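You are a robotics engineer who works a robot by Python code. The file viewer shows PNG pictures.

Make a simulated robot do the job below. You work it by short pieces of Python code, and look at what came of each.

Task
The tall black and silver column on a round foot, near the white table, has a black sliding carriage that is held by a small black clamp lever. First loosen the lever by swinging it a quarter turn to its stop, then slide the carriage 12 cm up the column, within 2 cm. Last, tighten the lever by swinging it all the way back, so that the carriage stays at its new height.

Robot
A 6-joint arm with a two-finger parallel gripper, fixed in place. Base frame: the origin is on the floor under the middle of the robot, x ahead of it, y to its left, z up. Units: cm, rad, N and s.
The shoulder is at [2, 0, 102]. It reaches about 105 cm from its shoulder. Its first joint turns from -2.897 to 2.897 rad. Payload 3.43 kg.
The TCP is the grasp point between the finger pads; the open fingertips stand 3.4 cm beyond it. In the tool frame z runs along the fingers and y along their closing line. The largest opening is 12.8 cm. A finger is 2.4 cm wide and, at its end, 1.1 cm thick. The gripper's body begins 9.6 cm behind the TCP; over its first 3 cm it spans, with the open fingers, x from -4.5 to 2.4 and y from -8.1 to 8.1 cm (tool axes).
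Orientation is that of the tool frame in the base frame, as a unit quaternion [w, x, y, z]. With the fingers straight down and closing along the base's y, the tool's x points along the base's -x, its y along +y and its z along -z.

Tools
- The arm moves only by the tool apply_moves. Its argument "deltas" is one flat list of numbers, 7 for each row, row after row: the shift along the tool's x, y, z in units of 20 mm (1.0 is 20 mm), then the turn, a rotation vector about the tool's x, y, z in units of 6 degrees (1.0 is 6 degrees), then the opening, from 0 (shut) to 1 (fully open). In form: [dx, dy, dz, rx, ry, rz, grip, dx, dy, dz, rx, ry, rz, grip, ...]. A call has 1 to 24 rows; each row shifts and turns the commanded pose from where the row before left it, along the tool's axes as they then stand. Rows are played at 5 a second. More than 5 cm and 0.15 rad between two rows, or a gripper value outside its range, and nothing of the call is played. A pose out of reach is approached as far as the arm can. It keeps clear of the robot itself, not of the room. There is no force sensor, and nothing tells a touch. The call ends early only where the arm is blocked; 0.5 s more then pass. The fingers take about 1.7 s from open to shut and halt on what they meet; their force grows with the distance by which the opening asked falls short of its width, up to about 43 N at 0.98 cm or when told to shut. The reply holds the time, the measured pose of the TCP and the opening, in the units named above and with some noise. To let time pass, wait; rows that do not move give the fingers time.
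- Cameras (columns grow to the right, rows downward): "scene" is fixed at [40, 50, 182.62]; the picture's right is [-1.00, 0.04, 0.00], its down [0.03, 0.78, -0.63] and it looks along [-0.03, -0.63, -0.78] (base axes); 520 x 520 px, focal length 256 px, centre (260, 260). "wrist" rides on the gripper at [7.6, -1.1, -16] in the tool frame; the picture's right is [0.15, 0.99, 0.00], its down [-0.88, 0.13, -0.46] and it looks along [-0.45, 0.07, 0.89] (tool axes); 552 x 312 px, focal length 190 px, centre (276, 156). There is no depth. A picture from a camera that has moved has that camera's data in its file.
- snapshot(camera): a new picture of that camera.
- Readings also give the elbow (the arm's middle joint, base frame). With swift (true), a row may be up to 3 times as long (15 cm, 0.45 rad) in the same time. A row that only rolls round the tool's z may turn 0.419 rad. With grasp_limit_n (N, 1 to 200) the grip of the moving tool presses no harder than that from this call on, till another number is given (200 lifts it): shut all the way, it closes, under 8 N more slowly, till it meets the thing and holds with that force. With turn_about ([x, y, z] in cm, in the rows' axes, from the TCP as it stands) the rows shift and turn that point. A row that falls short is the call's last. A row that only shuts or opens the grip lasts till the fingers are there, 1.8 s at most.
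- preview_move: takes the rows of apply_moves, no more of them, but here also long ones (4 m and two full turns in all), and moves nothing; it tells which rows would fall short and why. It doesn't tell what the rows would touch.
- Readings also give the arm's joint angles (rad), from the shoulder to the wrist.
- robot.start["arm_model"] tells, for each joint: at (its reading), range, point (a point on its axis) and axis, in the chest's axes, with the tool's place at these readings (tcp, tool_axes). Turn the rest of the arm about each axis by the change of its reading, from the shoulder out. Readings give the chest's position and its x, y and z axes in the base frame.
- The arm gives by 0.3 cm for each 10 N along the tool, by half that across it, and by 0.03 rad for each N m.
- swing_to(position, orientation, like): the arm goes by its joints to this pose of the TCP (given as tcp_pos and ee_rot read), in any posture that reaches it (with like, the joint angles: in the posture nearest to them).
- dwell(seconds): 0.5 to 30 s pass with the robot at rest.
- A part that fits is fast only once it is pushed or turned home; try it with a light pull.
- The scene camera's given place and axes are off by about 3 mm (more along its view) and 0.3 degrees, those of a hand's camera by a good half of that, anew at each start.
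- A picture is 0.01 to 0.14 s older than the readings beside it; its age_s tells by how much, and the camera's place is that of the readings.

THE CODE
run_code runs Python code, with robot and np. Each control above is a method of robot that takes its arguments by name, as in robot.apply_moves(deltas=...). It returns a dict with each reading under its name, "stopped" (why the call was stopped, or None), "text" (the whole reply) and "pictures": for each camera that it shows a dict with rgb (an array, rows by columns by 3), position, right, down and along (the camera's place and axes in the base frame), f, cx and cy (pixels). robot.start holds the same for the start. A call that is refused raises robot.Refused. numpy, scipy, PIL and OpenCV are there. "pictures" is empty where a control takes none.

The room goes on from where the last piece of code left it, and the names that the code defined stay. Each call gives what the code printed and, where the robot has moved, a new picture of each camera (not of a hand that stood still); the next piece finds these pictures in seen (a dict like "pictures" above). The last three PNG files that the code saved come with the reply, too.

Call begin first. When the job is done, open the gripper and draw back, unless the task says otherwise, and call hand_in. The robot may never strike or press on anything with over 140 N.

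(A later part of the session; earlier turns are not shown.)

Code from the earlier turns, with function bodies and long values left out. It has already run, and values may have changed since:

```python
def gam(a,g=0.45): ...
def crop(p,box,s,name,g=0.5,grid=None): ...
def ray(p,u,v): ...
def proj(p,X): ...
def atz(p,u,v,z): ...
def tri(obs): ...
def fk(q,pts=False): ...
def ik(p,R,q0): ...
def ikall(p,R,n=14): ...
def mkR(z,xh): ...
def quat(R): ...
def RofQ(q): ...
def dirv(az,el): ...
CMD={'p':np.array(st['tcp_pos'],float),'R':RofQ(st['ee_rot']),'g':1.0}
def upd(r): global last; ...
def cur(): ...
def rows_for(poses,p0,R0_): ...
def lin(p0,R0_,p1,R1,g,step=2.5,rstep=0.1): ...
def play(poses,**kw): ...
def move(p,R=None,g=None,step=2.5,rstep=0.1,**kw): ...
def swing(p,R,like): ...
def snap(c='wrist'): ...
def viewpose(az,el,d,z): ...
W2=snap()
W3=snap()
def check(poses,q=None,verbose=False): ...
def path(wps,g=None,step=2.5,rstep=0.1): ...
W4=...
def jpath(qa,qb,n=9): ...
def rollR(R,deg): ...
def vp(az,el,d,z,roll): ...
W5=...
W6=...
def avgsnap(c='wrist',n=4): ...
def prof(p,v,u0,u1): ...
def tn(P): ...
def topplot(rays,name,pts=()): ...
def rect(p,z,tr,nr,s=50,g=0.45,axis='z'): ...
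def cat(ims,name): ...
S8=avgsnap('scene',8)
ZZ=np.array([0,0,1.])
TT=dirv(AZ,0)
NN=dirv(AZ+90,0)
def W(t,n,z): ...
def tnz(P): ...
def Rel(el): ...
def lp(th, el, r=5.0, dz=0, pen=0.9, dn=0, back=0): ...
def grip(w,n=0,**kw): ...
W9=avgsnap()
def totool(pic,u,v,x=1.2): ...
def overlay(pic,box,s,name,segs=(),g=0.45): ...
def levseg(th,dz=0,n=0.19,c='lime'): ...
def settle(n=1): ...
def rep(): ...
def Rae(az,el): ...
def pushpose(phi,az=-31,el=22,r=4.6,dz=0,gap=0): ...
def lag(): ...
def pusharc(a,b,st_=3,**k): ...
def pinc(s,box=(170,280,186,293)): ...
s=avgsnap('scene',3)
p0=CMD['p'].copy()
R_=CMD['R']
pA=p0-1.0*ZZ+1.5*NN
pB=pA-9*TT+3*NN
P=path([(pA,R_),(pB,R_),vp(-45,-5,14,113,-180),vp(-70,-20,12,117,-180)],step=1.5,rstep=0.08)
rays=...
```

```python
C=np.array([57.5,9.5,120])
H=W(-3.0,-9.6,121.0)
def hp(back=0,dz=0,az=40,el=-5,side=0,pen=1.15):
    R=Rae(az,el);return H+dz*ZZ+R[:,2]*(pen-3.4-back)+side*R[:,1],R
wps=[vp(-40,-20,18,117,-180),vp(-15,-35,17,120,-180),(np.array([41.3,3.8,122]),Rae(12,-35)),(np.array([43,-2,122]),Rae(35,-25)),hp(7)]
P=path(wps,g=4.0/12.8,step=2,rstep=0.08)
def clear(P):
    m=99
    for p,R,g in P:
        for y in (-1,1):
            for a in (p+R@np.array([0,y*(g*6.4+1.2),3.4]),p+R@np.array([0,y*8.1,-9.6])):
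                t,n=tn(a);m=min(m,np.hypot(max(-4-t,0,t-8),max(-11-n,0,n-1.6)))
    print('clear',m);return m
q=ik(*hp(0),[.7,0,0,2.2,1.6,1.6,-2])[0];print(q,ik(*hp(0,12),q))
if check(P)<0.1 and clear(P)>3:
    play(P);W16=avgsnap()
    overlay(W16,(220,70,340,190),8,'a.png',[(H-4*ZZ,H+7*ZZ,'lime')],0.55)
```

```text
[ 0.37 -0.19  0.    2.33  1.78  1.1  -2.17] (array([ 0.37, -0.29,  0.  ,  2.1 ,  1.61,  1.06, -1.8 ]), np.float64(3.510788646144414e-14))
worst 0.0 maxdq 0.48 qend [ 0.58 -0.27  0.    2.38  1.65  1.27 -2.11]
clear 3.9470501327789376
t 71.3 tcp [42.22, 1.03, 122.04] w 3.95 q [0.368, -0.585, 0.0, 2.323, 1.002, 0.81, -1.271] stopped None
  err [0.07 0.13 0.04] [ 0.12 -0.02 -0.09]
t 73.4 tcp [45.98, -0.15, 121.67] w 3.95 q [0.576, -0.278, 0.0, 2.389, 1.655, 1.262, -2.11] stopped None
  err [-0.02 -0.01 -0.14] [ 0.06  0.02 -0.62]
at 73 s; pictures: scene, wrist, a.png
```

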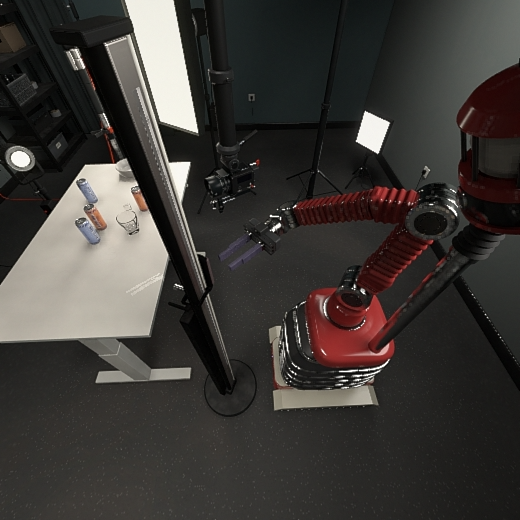

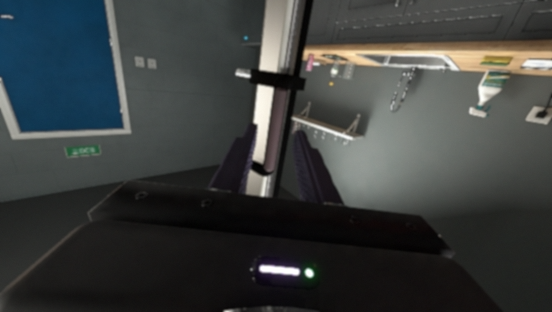

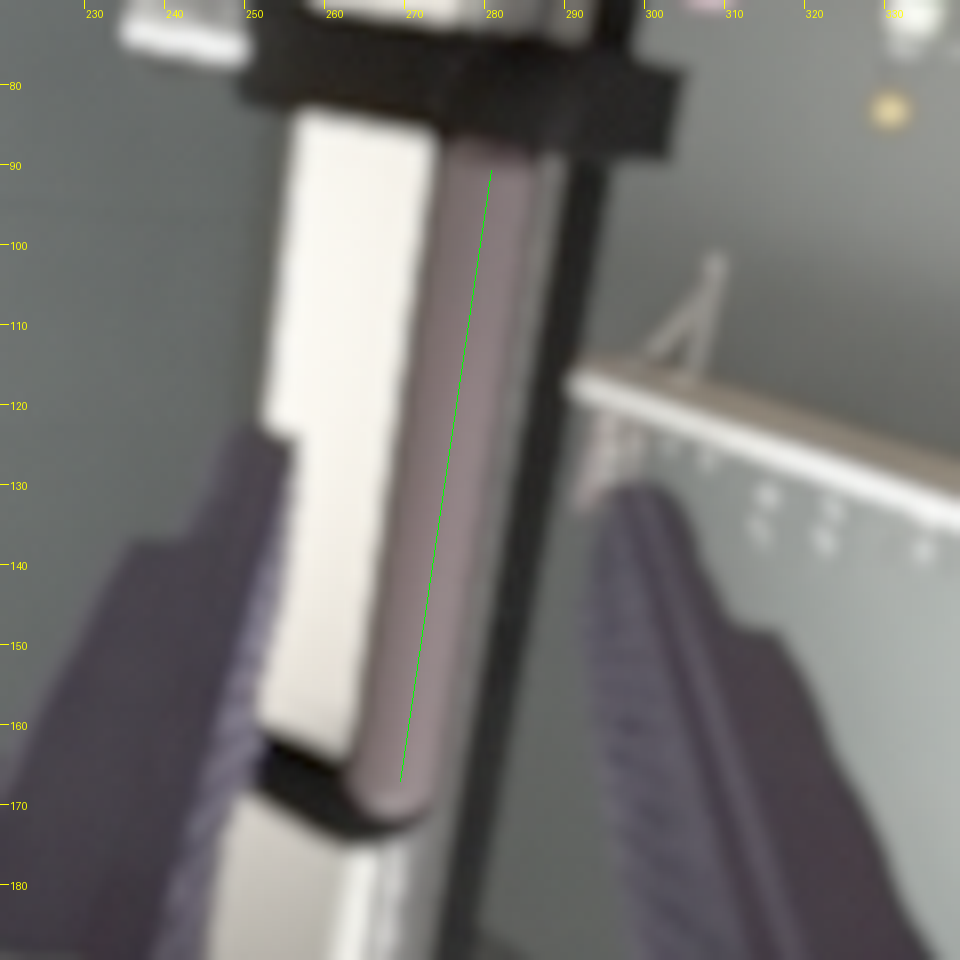

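```python
move(*hp(2.5,side=0.1),step=1.0);lag()
move(*hp(0,side=0.1),step=0.5);lag()
W17=avgsnap(n=2)
overlay(W17,(230,80,330,190),8,'a.png',[(H-4*ZZ,H+7*ZZ,'lime')],0.55)
s=avgsnap('scene',3);print('pin',pinc(s)-pinc(S8));crop(s,(165,235,245,320),10,'b.png',0.4,10)
```

```text
t 74.8 tcp [49.42, 2.98, 121.47] w 3.95 q [0.438, -0.223, 0.0, 2.356, 1.733, 1.155, -2.145] stopped None
  err [0.05 0.17 0.06] [-0.02  0.08 -0.  ]
   lag tnz [-0.01  0.17  0.06]
t 76.3 tcp [51.29, 4.41, 121.18] w 3.95 q [0.37, -0.194, 0.0, 2.335, 1.78, 1.101, -2.168] stopped None
  err [ 0.02 -0.   -0.02] [-0.02  0.08 -0.  ]
   lag tnz [ 0.02  0.   -0.02]
pin [0. 0.]
at 76 s; pictures: scene, wrist, a.png, b.png
```

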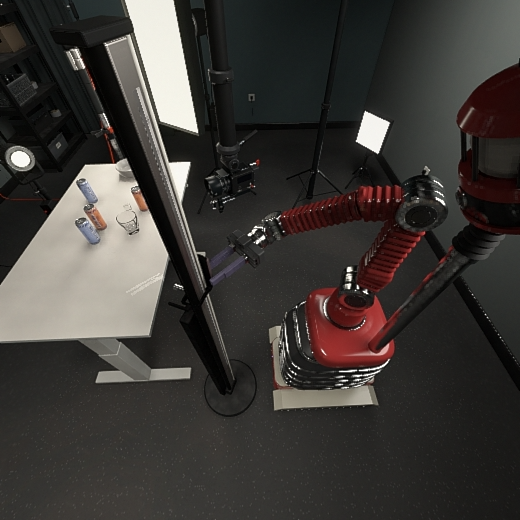

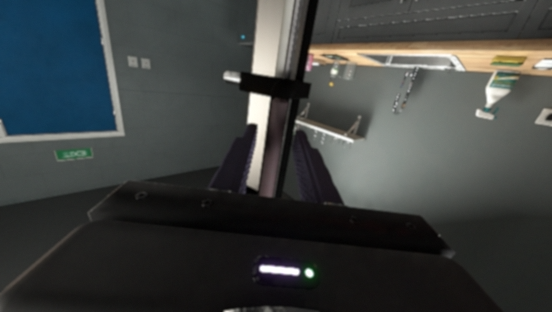

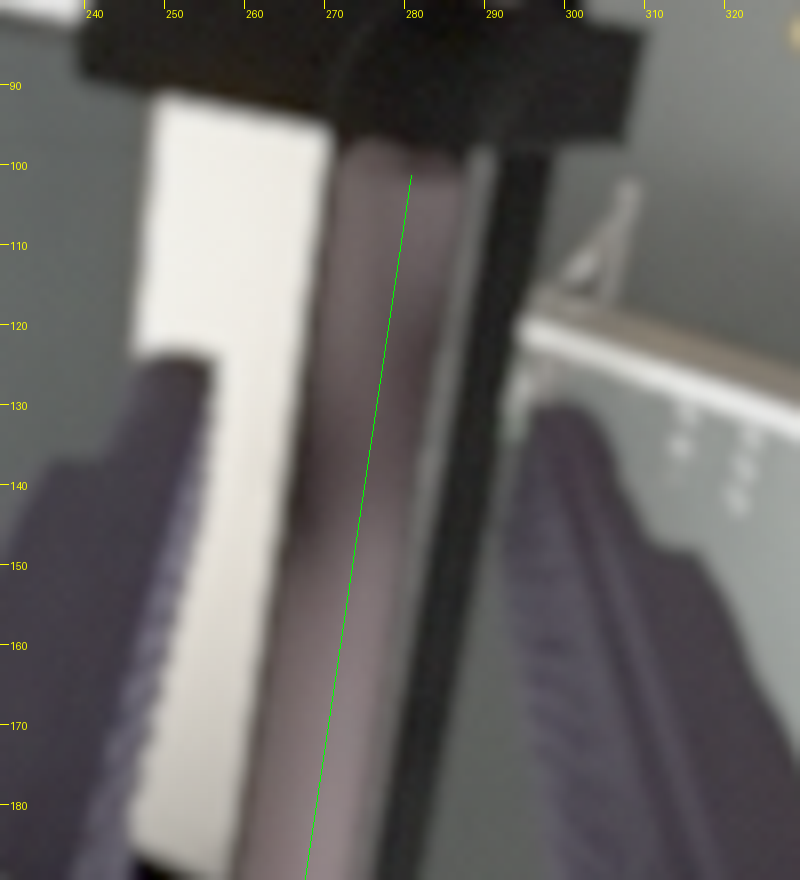

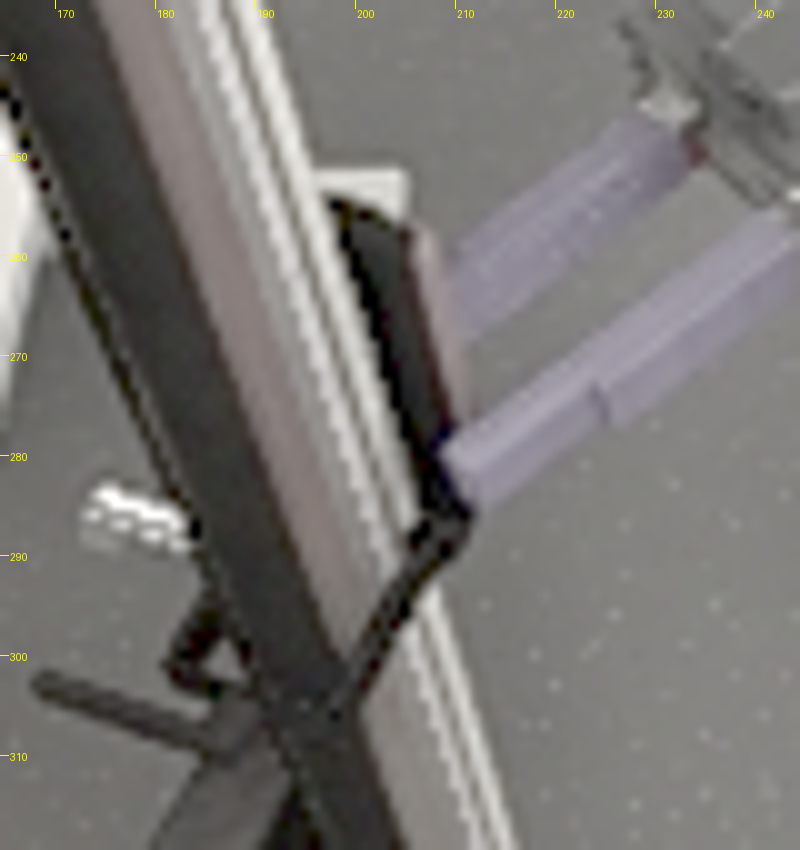

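```python
grip(0,3,grasp_limit_n=35);lag()
Wc0=avgsnap(n=2)
PIN0=atz(S8,*pinc(S8),116.3)
def pin_dz(s,guess):
    c=proj(s,PIN0+guess*ZZ);box=(int(c[0]-9),int(c[1]-8),int(c[0]+8),int(c[1]+8))
    m=pinc(s,box);zs=np.linspace(-3,18,2101);e=[np.linalg.norm(proj(s,PIN0+z*ZZ)-m) for z in zs]
    return zs[int(np.argmin(e))],min(e)
for dz in (0.3,0.6,0.9,1.5):
    move(*hp(0,dz,side=0.1),step=0.2);lag()
    s=avgsnap('scene',2);print(dz,'pin dz',pin_dz(s,0.5))
    p,_=cur()
    if CMD['p'][2]-p[2]>0.65: break
W18=avgsnap(n=2)
cat([crop(Wc0,(230,70,330,190),6,'a.png',0.55,10),crop(W18,(230,70,330,190),6,'a.png',0.55,10)],'a.png')
```

```text
t 78.1 tcp [51.47, 4.23, 121.05] w 1.9 q [0.368, -0.194, 0.0, 2.334, 1.784, 1.093, -2.162] stopped None
  err [ 0.2  -0.18 -0.15] [ 0.24  0.25 -0.55]
   lag tnz [ 0.25 -0.1  -0.15]
t 78.6 tcp [51.46, 4.23, 121.05] w 1.9 q [0.368, -0.194, 0.0, 2.334, 1.784, 1.093, -2.162] stopped None
  err [ 0.19 -0.18 -0.45] [ 0.18  0.4  -0.56]
   lag tnz [ 0.24 -0.1  -0.45]
0.3 pin dz (np.float64(0.0), np.float64(0.05608008696877396))
t 79.1 tcp [51.46, 4.23, 121.05] w 1.9 q [0.368, -0.195, 0.0, 2.334, 1.782, 1.091, -2.159] stopped None
  err [ 0.19 -0.18 -0.75] [ 0.08  0.46 -0.45]
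   lag tnz [ 0.24 -0.1  -0.75]
0.6 pin dz (np.float64(-0.009999999999999787), np.float64(0.054890123729856306))
at 79 s; pictures: scene, wrist, a.png
```

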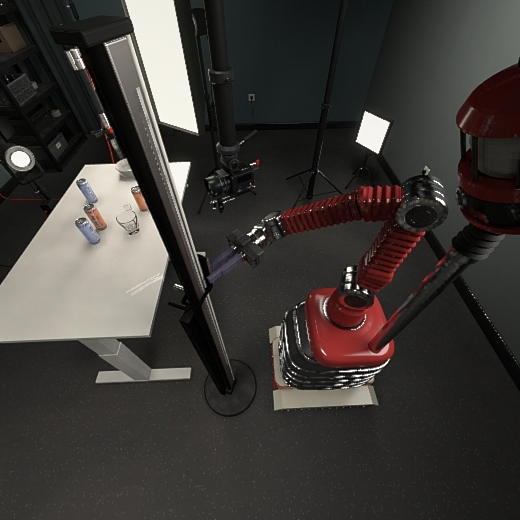

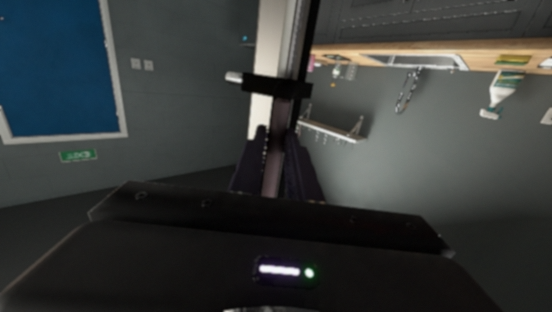

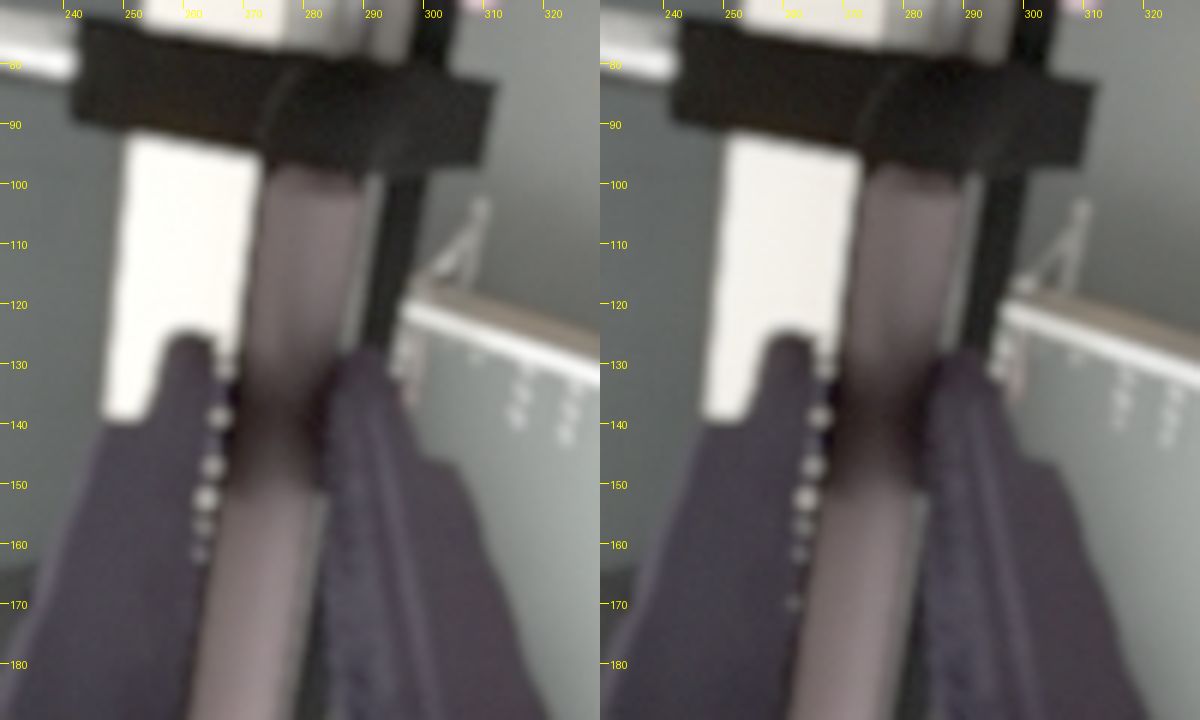

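```python
pg,Rg=cur()
base=np.array([pg[0],pg[1],pg[2]]);Rb=Rg
for dz in (0.75,0.95,1.15):
    move(base+dz*ZZ,Rb,step=0.2);settle(2);lag()
    s=avgsnap('scene',2);z=pin_dz(s,0.5);print(dz,'pin dz',z)
    p,_=cur()
    if z[0]>0.15: break
W18=avgsnap(n=2)
cat([crop(Wc0,(230,70,330,190),6,'a.png',0.55,10),crop(W18,(230,70,330,190),6,'a.png',0.55,10)],'a.png')
```

```text
t 80.0 tcp [51.54, 4.34, 121.24] w 1.91 q [0.368, -0.199, 0.0, 2.321, 1.754, 1.079, -2.129] stopped None
  err [ 0.08  0.11 -0.56] [-0.51  0.94  0.02]
t 80.4 tcp [51.54, 4.34, 121.24] w 1.9 q [0.368, -0.199, 0.0, 2.323, 1.756, 1.08, -2.131] stopped None
  err [ 0.08  0.11 -0.56] [-0.48  0.86 -0.01]
   lag tnz [ 0.03  0.13 -0.56]
0.75 pin dz (np.float64(0.010000000000000231), np.float64(0.018655777376188825))
t 81.1 tcp [51.37, 4.31, 121.45] w 1.9 q [0.368, -0.201, 0.0, 2.32, 1.754, 1.079, -2.128] stopped None
  err [-0.09  0.08 -0.55] [-0.51  0.94  0.02]
t 81.6 tcp [51.37, 4.31, 121.46] w 1.9 q [0.368, -0.201, 0.0, 2.32, 1.754, 1.079, -2.128] stopped None
  err [-0.09  0.08 -0.54] [-0.47  0.86  0.15]
   lag tnz [-0.11  0.04 -0.54]
0.95 pin dz (np.float64(0.16999999999999993), np.float64(0.2139010131629516))
at 82 s; pictures: scene, wrist, a.png
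```

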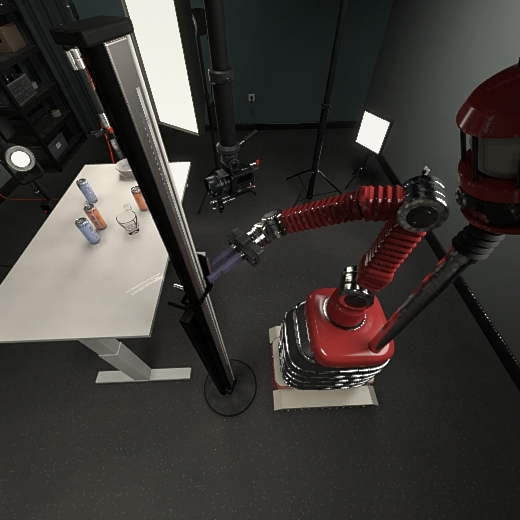

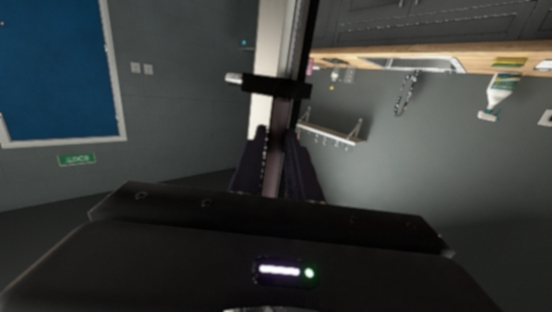

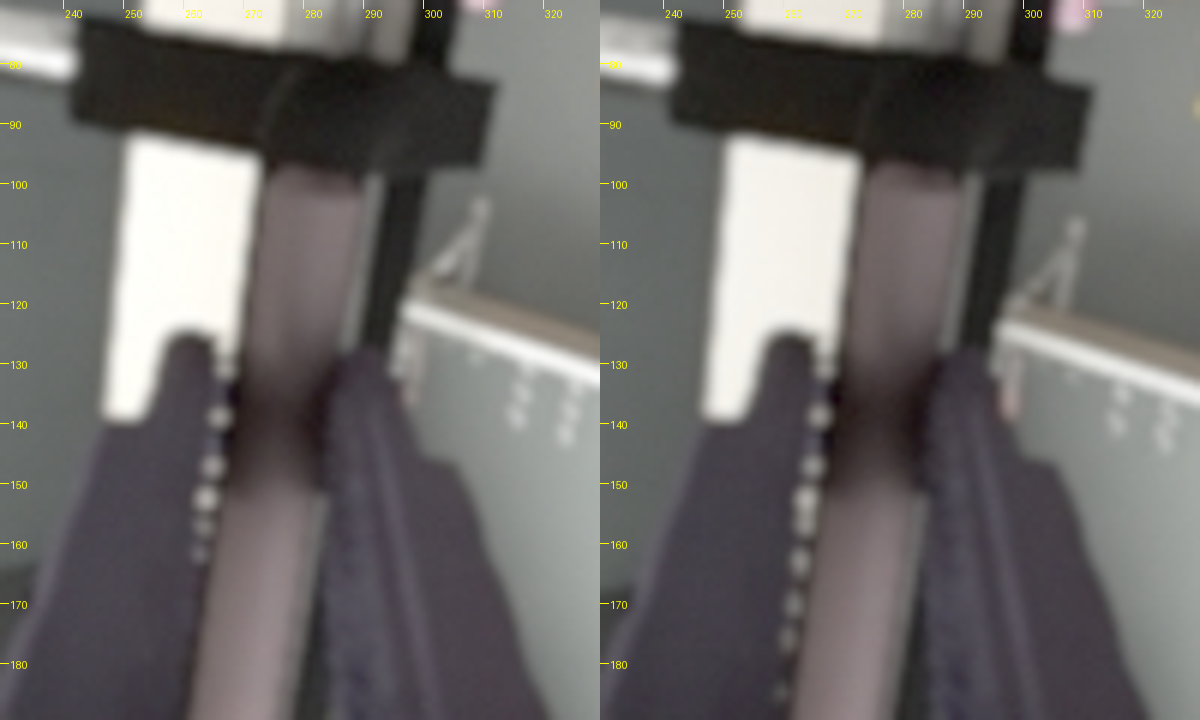

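```python
for dz in (2.5,6,10,12.3):
    move(base+dz*ZZ,Rb,step=0.4);settle(1);lag()
    p,_=cur()
    s=avgsnap('scene',2);z=pin_dz(s,p[2]-base[2]);print(dz,'tcp rise',round(p[2]-base[2],2),'pin dz',z)
    if CMD['p'][2]-p[2]>1.0 or abs(z[0]-(p[2]-base[2]))>1.0: break
W18=avgsnap(n=2)
cat([crop(Wc0,(230,70,330,190),6,'a.png',0.55,10),crop(W18,(230,70,330,190),6,'a.png',0.55,10)],'a.png')
crop(s,(140,205,240,325),8,'b.png',0.4,10)
```

```text
t 82.8 tcp [51.41, 4.38, 123.28] w 1.9 q [0.368, -0.223, 0.0, 2.286, 1.721, 1.07, -2.061] stopped None
  err [-0.05  0.15 -0.27] [-0.56  1.09  0.02]
t 83.0 tcp [51.41, 4.38, 123.29] w 1.9 q [0.368, -0.225, 0.0, 2.286, 1.721, 1.07, -2.061] stopped None
  err [-0.05  0.15 -0.26] [-0.56  1.09  0.17]
   lag tnz [-0.1   0.12 -0.26]
2.5 tcp rise 2.24 pin dz (np.float64(2.09), np.float64(0.010906843062659703))
t 85.2 tcp [51.44, 4.3, 126.88] w 1.9 q [0.368, -0.258, 0.0, 2.222, 1.665, 1.058, -1.95] stopped None
  err [-0.02  0.07 -0.17] [-0.61  0.98  0.07]
t 85.5 tcp [51.44, 4.3, 126.89] w 1.9 q [0.368, -0.258, 0.0, 2.222, 1.665, 1.058, -1.95] stopped None
  err [-0.02  0.07 -0.16] [-0.54  1.01 -0.01]
   lag tnz [-0.05  0.06 -0.16]
6 tcp rise 5.84 pin dz (np.float64(6.960000000000001), np.float64(1.8646510420173263))
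at 86 s; pictures: scene, wrist, a.png, b.png
```

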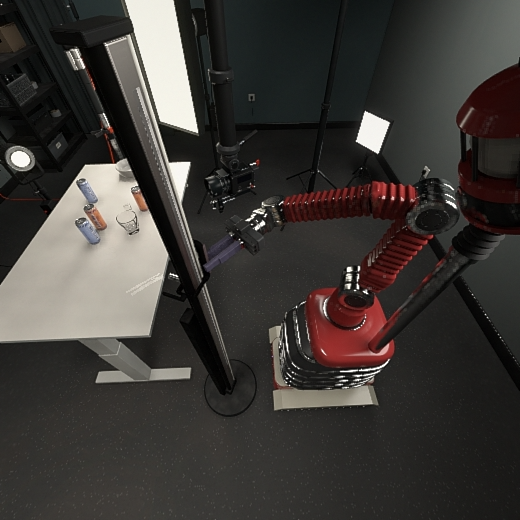

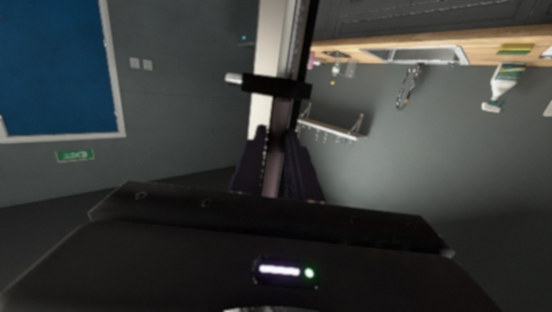

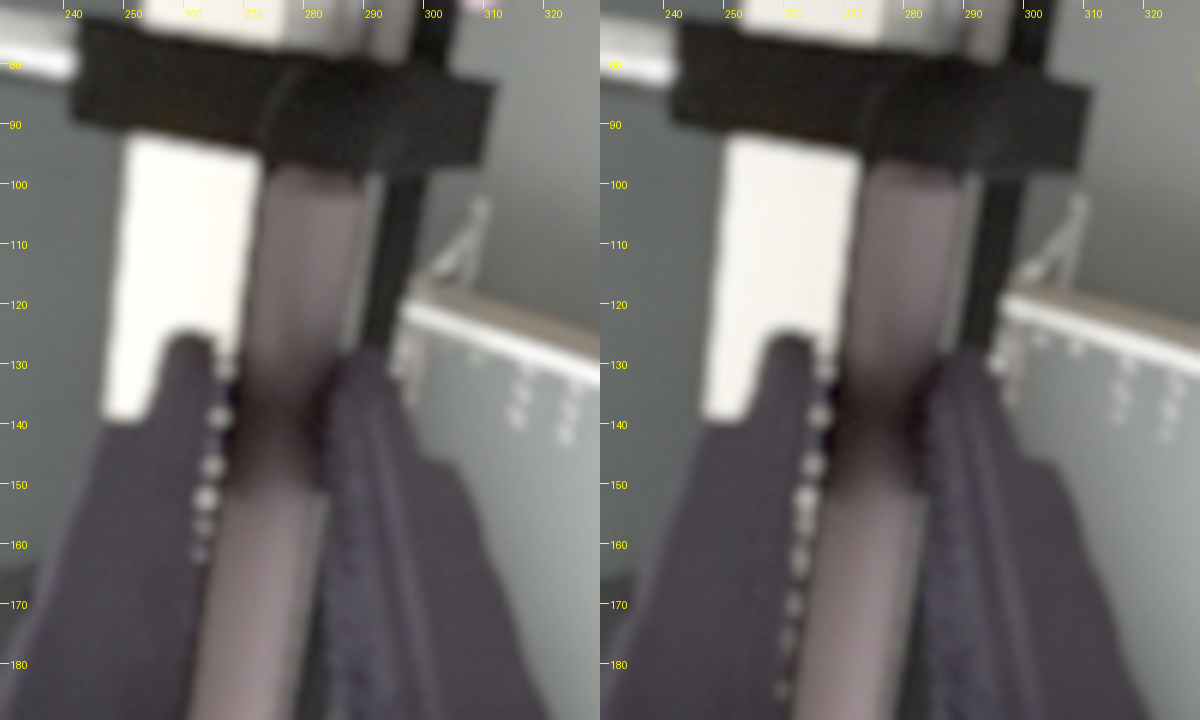

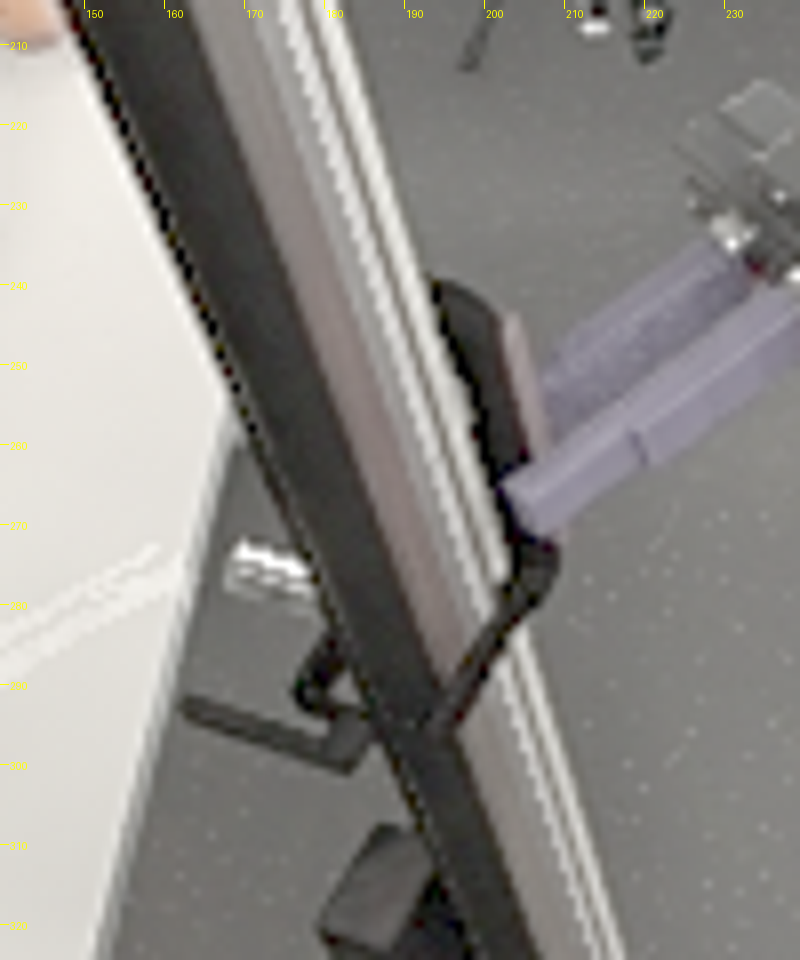

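```python
for dz in (9.5,12.35):
    move(base+dz*ZZ,Rb,step=0.4);settle(1);lag()
    p,_=cur();print(dz,'tcp rise',round(p[2]-base[2],2))
    if CMD['p'][2]-p[2]>1.0: break
W18=avgsnap(n=2);s=avgsnap('scene',3)
cat([crop(Wc0,(230,70,330,190),6,'a.png',0.55,10),crop(W18,(230,70,330,190),6,'a.png',0.55,10)],'a.png')
crop(s,(140,205,240,325),8,'b.png',0.4,10)
```

```text
t 87.7 tcp [51.35, 4.33, 130.35] w 1.9 q [0.368, -0.281, 0.0, 2.152, 1.611, 1.052, -1.841] stopped None
  err [-0.11  0.1  -0.2 ] [-0.64  1.07  0.1 ]
t 88.1 tcp [51.35, 4.33, 130.36] w 1.9 q [0.368, -0.281, 0.0, 2.152, 1.613, 1.052, -1.843] stopped None
  err [-0.11  0.1  -0.19] [-0.64  1.07  0.1 ]
   lag tnz [-0.14  0.05 -0.19]
9.5 tcp rise 9.31
t 90.1 tcp [51.44, 4.25, 133.2] w 1.9 q [0.37, -0.291, 0.0, 2.087, 1.567, 1.052, -1.756] stopped None
  err [-0.02  0.02 -0.2 ] [-0.56  1.09  0.17]
t 90.4 tcp [51.44, 4.25, 133.21] w 1.9 q [0.37, -0.291, 0.0, 2.087, 1.569, 1.052, -1.758] stopped None
  err [-0.02  0.02 -0.19] [-0.64  1.07  0.1 ]
   lag tnz [-0.03  0.01 -0.19]
12.35 tcp rise 12.16
at 90 s; pictures: scene, wrist, a.png, b.png
```

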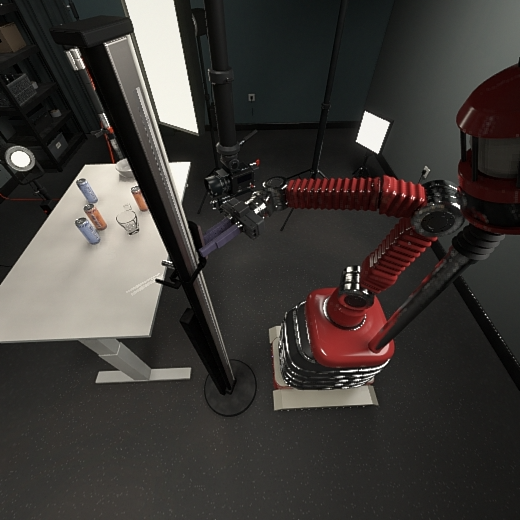

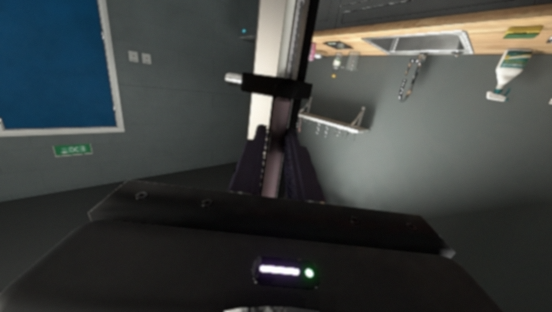

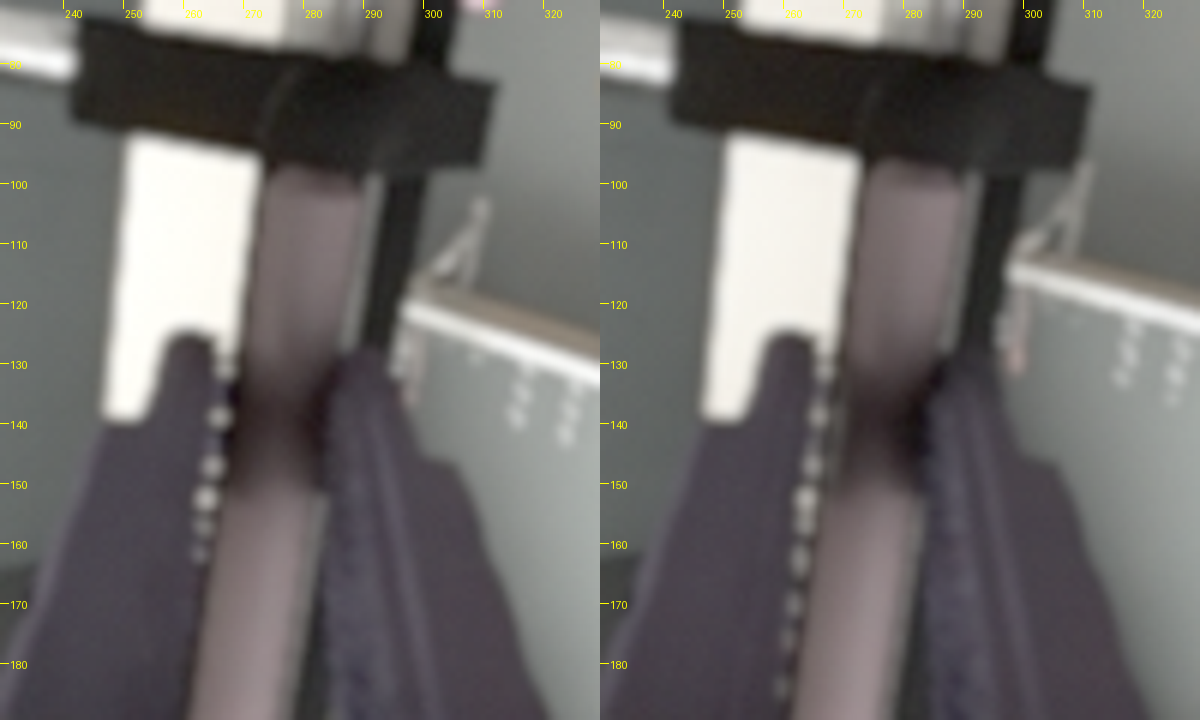

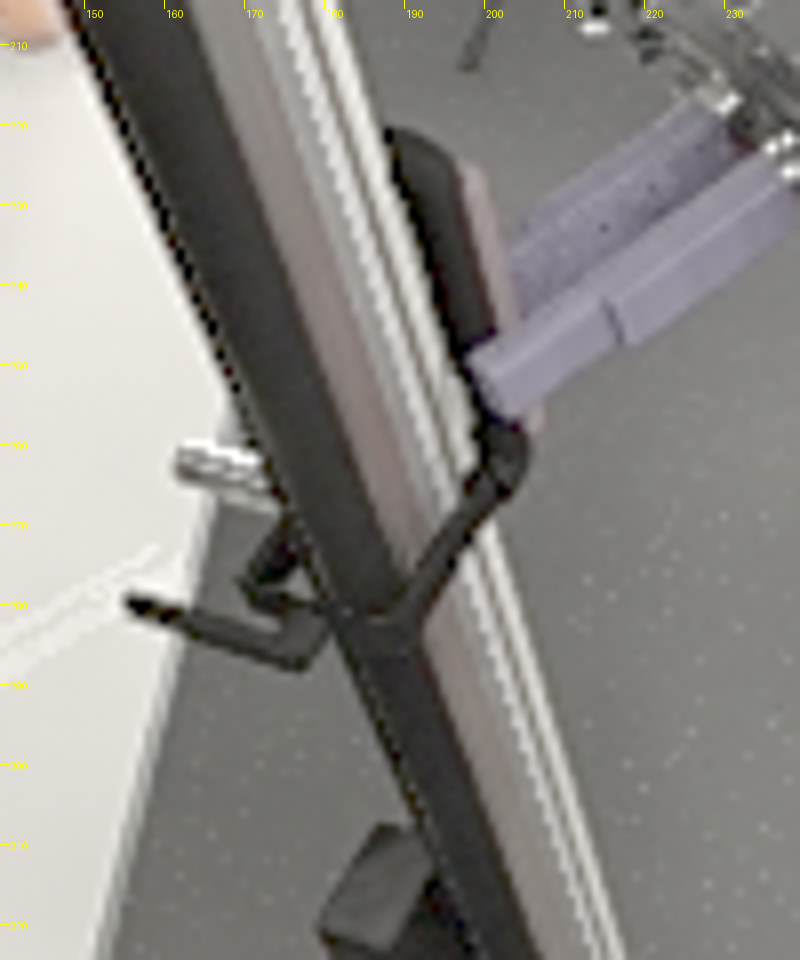

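```python
for dz in (12.05,11.75,11.45,11.1):
    move(base+dz*ZZ,Rb,step=0.15);settle(1);lag()
    p,_=cur();print(dz,'tcp rise',round(p[2]-base[2],2))
```

```text
t 91.1 tcp [51.44, 4.25, 133.21] w 1.9 q [0.37, -0.291, 0.0, 2.089, 1.573, 1.052, -1.759] stopped None
  err [-0.02  0.02  0.11] [-0.58  0.91  0.1 ]
t 91.4 tcp [51.43, 4.25, 133.21] w 1.9 q [0.37, -0.291, 0.0, 2.091, 1.574, 1.054, -1.761] stopped None
  err [-0.03  0.02  0.11] [-0.47  0.86  0.15]
   lag tnz [-0.04  0.01  0.11]
12.05 tcp rise 12.16
t 91.9 tcp [51.43, 4.25, 133.19] w 1.9 q [0.37, -0.291, 0.0, 2.094, 1.583, 1.054, -1.77] stopped None
  err [-0.03  0.02  0.39] [-0.29  0.58  0.07]
t 92.2 tcp [51.43, 4.25, 133.19] w 1.9 q [0.37, -0.291, 0.0, 2.096, 1.587, 1.054, -1.773] stopped None
  err [-0.03  0.02  0.39] [-0.27  0.51  0.1 ]
   lag tnz [-0.04  0.01  0.39]
11.75 tcp rise 12.14
t 93.1 tcp [51.42, 4.24, 133.17] w 1.9 q [0.37, -0.291, 0.0, 2.101, 1.599, 1.056, -1.785] stopped None
  err [-0.04  0.01  0.67] [0.08 0.03 0.07]
t 93.4 tcp [51.42, 4.24, 133.16] w 1.9 q [0.37, -0.291, 0.0, 2.103, 1.602, 1.056, -1.787] stopped None
  err [-0.04  0.01  0.66] [ 0.15  0.05 -0.01]
   lag tnz [-0.04 -0.01  0.66]
11.45 tcp rise 12.11
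t 94.1 tcp [51.39, 4.27, 133.14] w 1.9 q [0.37, -0.29, 0.0, 2.107, 1.611, 1.058, -1.796] stopped None
  err [-0.07  0.04  0.99] [ 0.38 -0.29  0.25]
t 94.4 tcp [51.39, 4.27, 133.13] w 1.9 q [0.37, -0.29, 0.0, 2.108, 1.614, 1.059, -1.799] stopped None
  err [-0.07  0.04  0.98] [ 0.38 -0.29  0.25]
   lag tnz [-0.08  0.01  0.98]
11.1 tcp rise 12.08
at 94 s; pictures: scene, wrist
```

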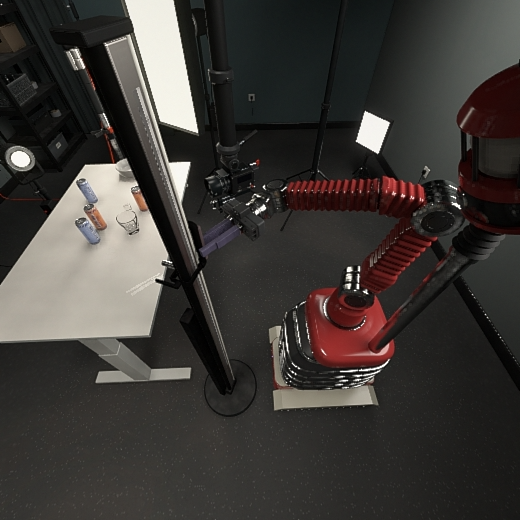

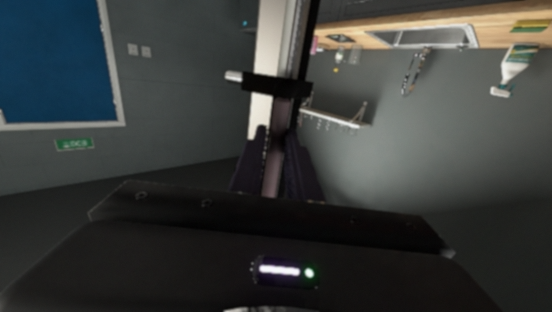

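```python
move(base+11.85*ZZ,Rb,step=0.2);settle(2);lag()
grip(3.6,2);lag()
move(CMD['p']-7*CMD['R'][:,2],step=1.0)
upd(robot.dwell(seconds=1.5))
W19=avgsnap(n=3);S19=avgsnap('scene',4)
# compare with W16 (same stand-off, before the lift), rectified to the same upright plane
cat([rect(W16,-8.6,(-6,5),(112,134),40,axis='n'),rect(W19,-8.6,(-6,5),(124,146),40,axis='n')],'a.png')
crop(S19,(140,205,240,325),8,'b.png',0.4,10)
```

```text
t 95.4 tcp [51.39, 4.26, 133.14] w 1.9 q [0.372, -0.291, 0.0, 2.107, 1.609, 1.059, -1.794] stopped None
  err [-0.07  0.03  0.24] [ 0.32 -0.14  0.25]
t 95.9 tcp [51.39, 4.26, 133.14] w 1.9 q [0.372, -0.291, 0.0, 2.105, 1.606, 1.059, -1.792] stopped None
  err [-0.07  0.03  0.24] [ 0.29 -0.07  0.22]
   lag tnz [-0.08  0.    0.24]
t 97.1 tcp [51.41, 4.02, 133.01] w 3.63 q [0.372, -0.293, 0.0, 2.114, 1.611, 1.052, -1.798] stopped None
  err [-0.05 -0.21  0.11] [ 0.27 -0.08 -0.44]
   lag tnz [ 0.03 -0.21  0.11]
t 99.2 tcp [46.02, -0.24, 133.6] w 3.63 q [0.579, -0.37, 0.0, 2.157, 1.548, 1.253, -1.761] stopped None
  err [-0.07 -0.03  0.05] [ 0.24 -0.01 -0.47]
t 100.7 tcp [46.04, -0.23, 133.61] w 3.63 q [0.579, -0.37, 0.0, 2.155, 1.548, 1.253, -1.761] stopped None
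at 101 s; pictures: scene, wrist, a.png, b.png
```

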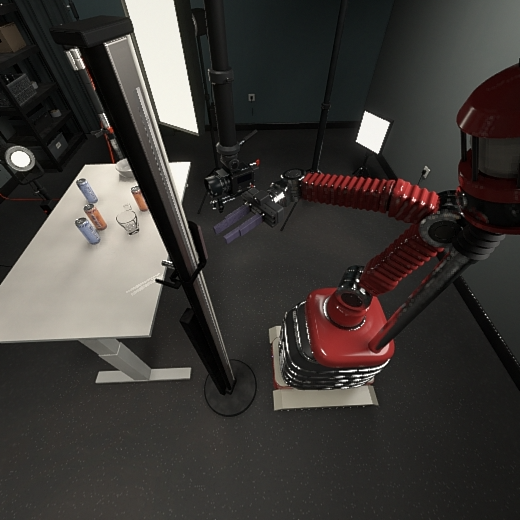

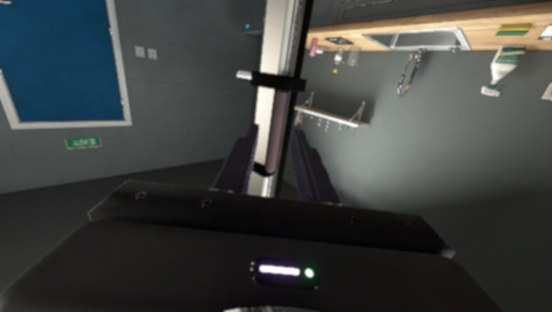

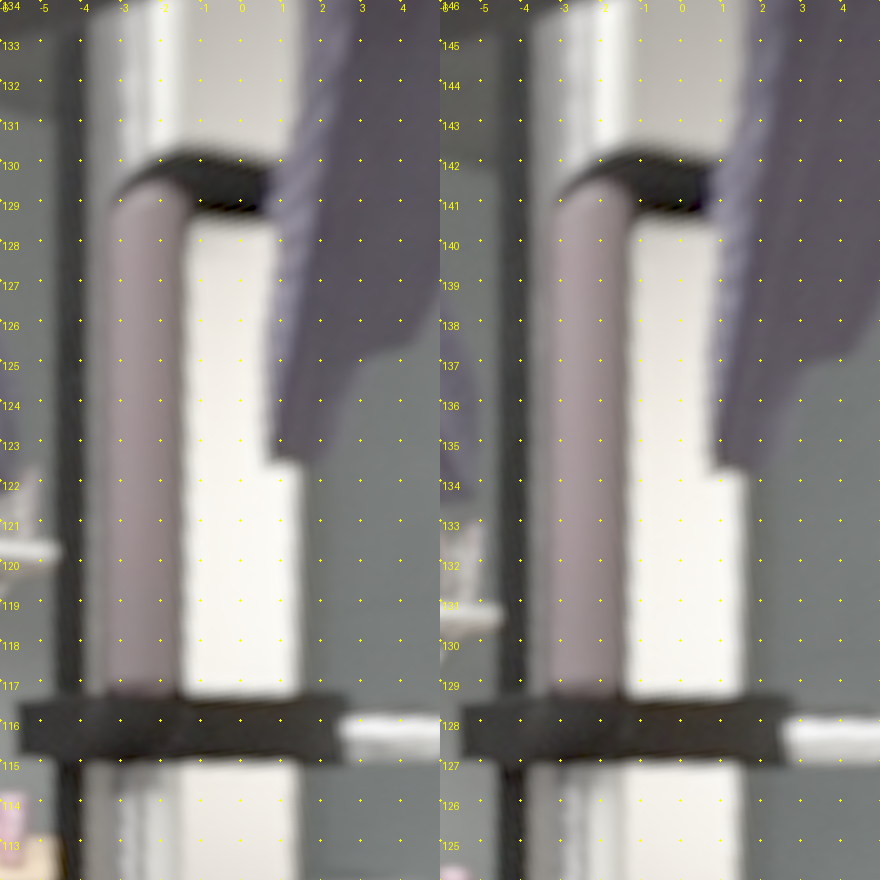

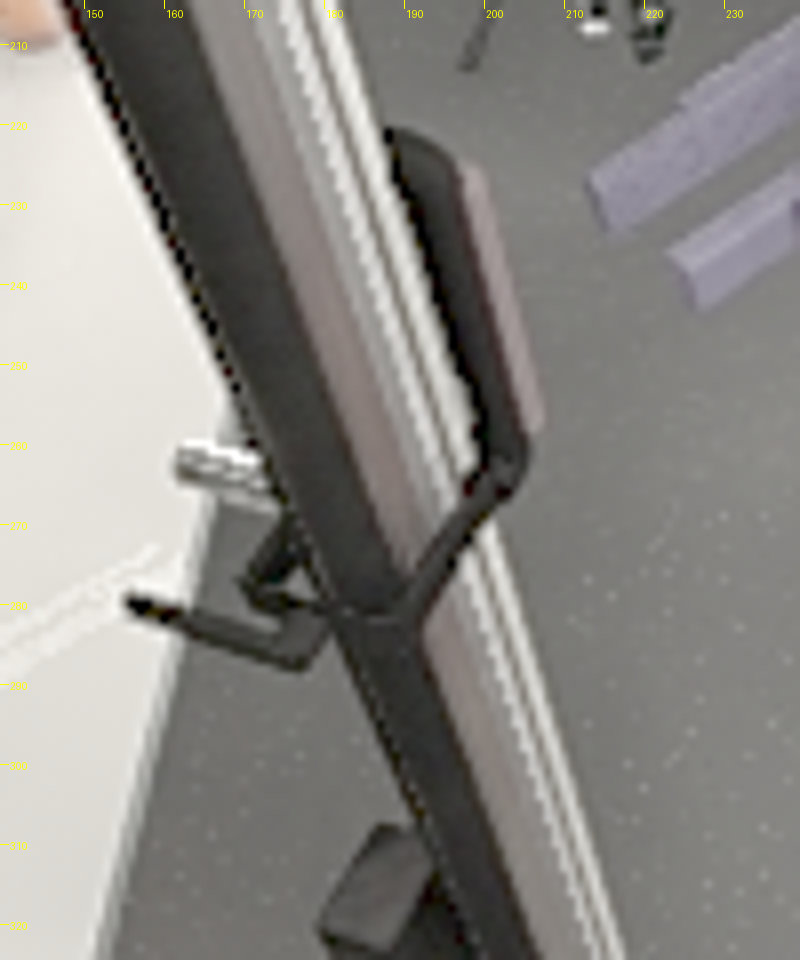

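```python
PIV2=np.array([-0.25,0.43,127.78])
def levpts(phi,piv):
    a=np.radians(phi);e=np.sin(a)*TT-np.cos(a)*ZZ;m=np.cos(a)*TT+np.sin(a)*ZZ
    r,w,h=np.meshgrid(np.linspace(-.4,5.95,64),np.linspace(-.45,.45,5),np.linspace(-.25,.25,3))
    return W(*piv)+r.reshape(-1,1)*e+w.reshape(-1,1)*m+h.reshape(-1,1)*NN,e,m,r.ravel()
def infinger(X,p,R):
    L=(X-p)@R
    return (np.abs(L[:,0])<1.2)&(((np.abs(L[:,1])<1.1)&(L[:,2]<3.4)&(L[:,2]>-.8))|((np.abs(L[:,1])<1.6)&(L[:,2]<=-.7)))
def closepose(phi,az=-70,el=-20,gap=0,verbose=False):
    R=Rae(az,el);X,e,m,rr=levpts(phi,PIV2)
    r=np.interp(phi,[0,90],[5.2,4.6])
    K=W(*PIV2)+r*e-0.85*NN
    p=K-R@np.array([1.2,-1.1,3.4])
    for s in np.arange(3.0,-1,-0.02):
        I=infinger(X,p+s*m,R)
        if I.any(): break
    if verbose: print(phi,'off',round(s,2),'contact r',rr[I].mean().round(2),'corners',[tnz(p+s*m+R@np.array([x,-1.1,3.4])) for x in (1.2,-1.2)])
    return p+(s+gap)*m,R
q=np.array([-0.78,0.62,0,1.2,-1.1,1.87,1.97])
for phi in (90,75,60,45,30,15,0):
    p,R=closepose(phi,verbose=True);q,e=ik(p,R,q);print('    ',q,round(e,2))
```

```text
90 off 0.44 contact r 5.24 corners [array([  4.35,  -0.42, 128.22]), array([  4.9 ,  -1.03, 130.48])]
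     [-0.6   0.57  0.    0.96 -1.22  1.82  1.62] 0.0
75 off 0.3 contact r 4.24 corners [array([  4.37,  -0.42, 126.85]), array([  4.92,  -1.03, 129.11])]
     [-0.6   0.56  0.    1.   -1.21  1.81  1.65] 0.0
60 off 0.46 contact r 3.83 corners [array([  4.14,  -0.42, 125.78]), array([  4.69,  -1.03, 128.03])]
     [-0.6   0.55  0.    1.04 -1.21  1.8   1.68] 0.0
45 off 0.76 contact r 3.83 corners [array([  3.75,  -0.42, 124.85]), array([  4.31,  -1.03, 127.11])]
     [-0.61  0.55  0.    1.08 -1.2   1.8   1.71] 0.0
30 off 1.04 contact r 4.03 corners [array([  3.15,  -0.42, 123.97]), array([  3.71,  -1.03, 126.23])]
     [-0.62  0.53  0.    1.12 -1.19  1.79  1.74] 0.0
15 off 1.26 contact r 4.24 corners [array([  2.29,  -0.42, 123.18]), array([  2.84,  -1.03, 125.44])]
     [-0.63  0.52  0.    1.16 -1.18  1.79  1.77] 0.0
0 off 1.44 contact r 3.38 corners [array([  1.19,  -0.42, 122.58]), array([  1.74,  -1.03, 124.84])]
     [-0.64  0.5   0.    1.2  -1.18  1.8   1.8 ] 0.0
at 101 s; pictures: none, as the robot has not moved
```

```python
def closepose(phi,az=-70,el=-20,gap=0,verbose=False):
    R=Rae(az,el);X,e,m,rr=levpts(phi,PIV2)
    r=np.interp(phi,[0,60,90],[5.7,5.4,4.6])
    K=W(*PIV2)+r*e-0.85*NN
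    p=K-R@np.array([1.2,-1.1,3.4])
    for s in np.arange(3.0,-1,-0.02):
        I=infinger(X,p+s*m,R)
        if I.any(): break
    if verbose: print(phi,'off',round(s,2),'contact r',rr[I].mean().round(2))
    return p+(s+gap)*m,R
C=np.array([57.5,9.5,120])
ph,Rh=closepose(90,gap=2)
wps=[(np.array([42,-2,133]),Rae(35,-22)),(np.array([40.5,3.8,132]),Rae(12,-32)),vp(-15,-30,17.5,131,-180),vp(-45,-20,18,131,-180),(ph-8*dirv(-70,0),Rh)]
P=path(wps,step=2,rstep=0.08)
if check(P)<0.1 and clear(P)>2.5:
    play(P)
    W20=avgsnap(n=2);rect(W20,0.19,(-4,8),(119,133),50,axis='n').save('b.png')
    grip(0,2,grasp_limit_n=200)
    P=path([(ph,Rh)],step=1.0);play(P);lag()
    s=avgsnap('scene',3);crop(s,(140,245,215,320),12,'a.png',0.4,10)
```

```text
worst 0.0 maxdq 0.4 qend [-0.72  0.69  0.    0.71 -1.26  1.97  1.52]
clear 1.4538171901710544
at 101 s; pictures: none, as the robot has not moved
```

```python
grip(0,1,grasp_limit_n=200)
P=path(wps,step=2,rstep=0.08)
if check(P)<0.1 and clear(P)>2.5:
    play(P)
    P=path([(ph,Rh)],step=1.0);play(P);lag()
    W20=avgsnap(n=2);rect(W20,0.19,(-4,8),(119,133),50,axis='n').save('b.png')
    s=avgsnap('scene',3);crop(s,(140,245,215,320),12,'a.png',0.4,10)
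```

```text
t 101.9 tcp [46.06, -0.23, 133.6] w 0.01 q [0.579, -0.368, 0.0, 2.155, 1.548, 1.253, -1.761] stopped None
  err [-0.03 -0.02  0.05] [ 0.27 -0.08 -0.29]
worst 0.0 maxdq 0.4 qend [-0.72  0.69  0.    0.71 -1.26  1.97  1.52]
clear 2.229550196419328
at 102 s; pictures: scene, wrist
```

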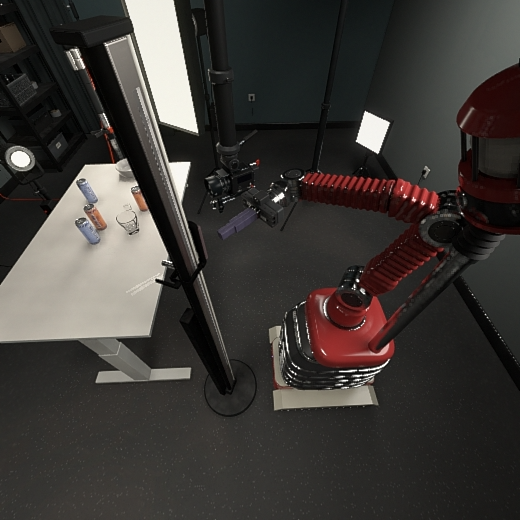

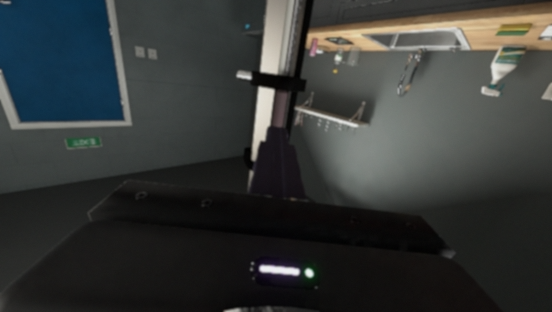

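```python
wps=[(np.array([42,-2,133]),Rae(35,-22)),(np.array([40.5,3.8,132]),Rae(12,-32)),vp(-15,-30,17.5,131,-180),vp(-45,-20,19,131,-180),(ph-10*dirv(-70,0)+0.5*NN,Rh)]
P=path(wps,step=2,rstep=0.08)
if check(P)<0.1 and clear(P)>2.5:
    play(P)
    P=path([(ph,Rh)],step=1.0);play(P);lag()
    W20=avgsnap(n=2);rect(W20,0.19,(-4,8),(119,133),50,axis='n').save('b.png')
    s=avgsnap('scene',3);crop(s,(140,245,215,320),12,'a.png',0.4,10)
```

```text
worst 0.216 maxdq 0.4 qend [-0.75  0.74  0.    0.62 -1.28  2.01  1.49]
at 102 s; pictures: none, as the robot has not moved
```

```python
wps[-1]=(ph-10*dirv(-70,0)+0.5*NN,Rae(-65,-20))
P=path(wps,step=2,rstep=0.08)
if check(P)<0.1 and clear(P)>2.5:
    play(P)
    P=path([(ph,Rh)],step=1.0);check(P);play(P);lag()
    W20=avgsnap(n=2);rect(W20,0.19,(-4,8),(119,133),50,axis='n').save('b.png')
    s=avgsnap('scene',3);crop(s,(140,245,215,320),12,'a.png',0.4,10)
```

```text
worst 0.0 maxdq 0.4 qend [-0.76  0.65  0.    0.77 -1.25  1.92  1.53]
clear 4.093677356327643
t 103.1 tcp [42.83, -1.58, 133.18] w 0.01 q [0.63, -0.449, 0.0, 2.08, 1.257, 1.257, -1.527] stopped None
  err [ -3.03 -24.67   2.01] [ 0.11 -1.97 83.21]
t 105.2 tcp [43.32, 12.73, 134.98] w 0.01 q [-0.278, -0.637, 0.0, 2.145, 0.094, 0.386, -0.087] stopped None
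  err [-16.89 -11.57   2.47] [-0.18 -1.97 82.86]
worst 0.0 maxdq 1.63 qend [-0.6   0.58  0.    0.89 -1.24  1.84  1.56]
t 107.7 tcp [53.65, 14.58, 135.08] w 0.01 q [-0.309, -0.367, 0.0, 1.974, -0.243, 0.295, 0.272] stopped None
  err [-9.79  0.14  2.57] [ 0.08 -1.92 83.08]
   lag tnz [-9.1  -3.62  2.57]
at 108 s; pictures: scene, wrist, b.png, a.png
```

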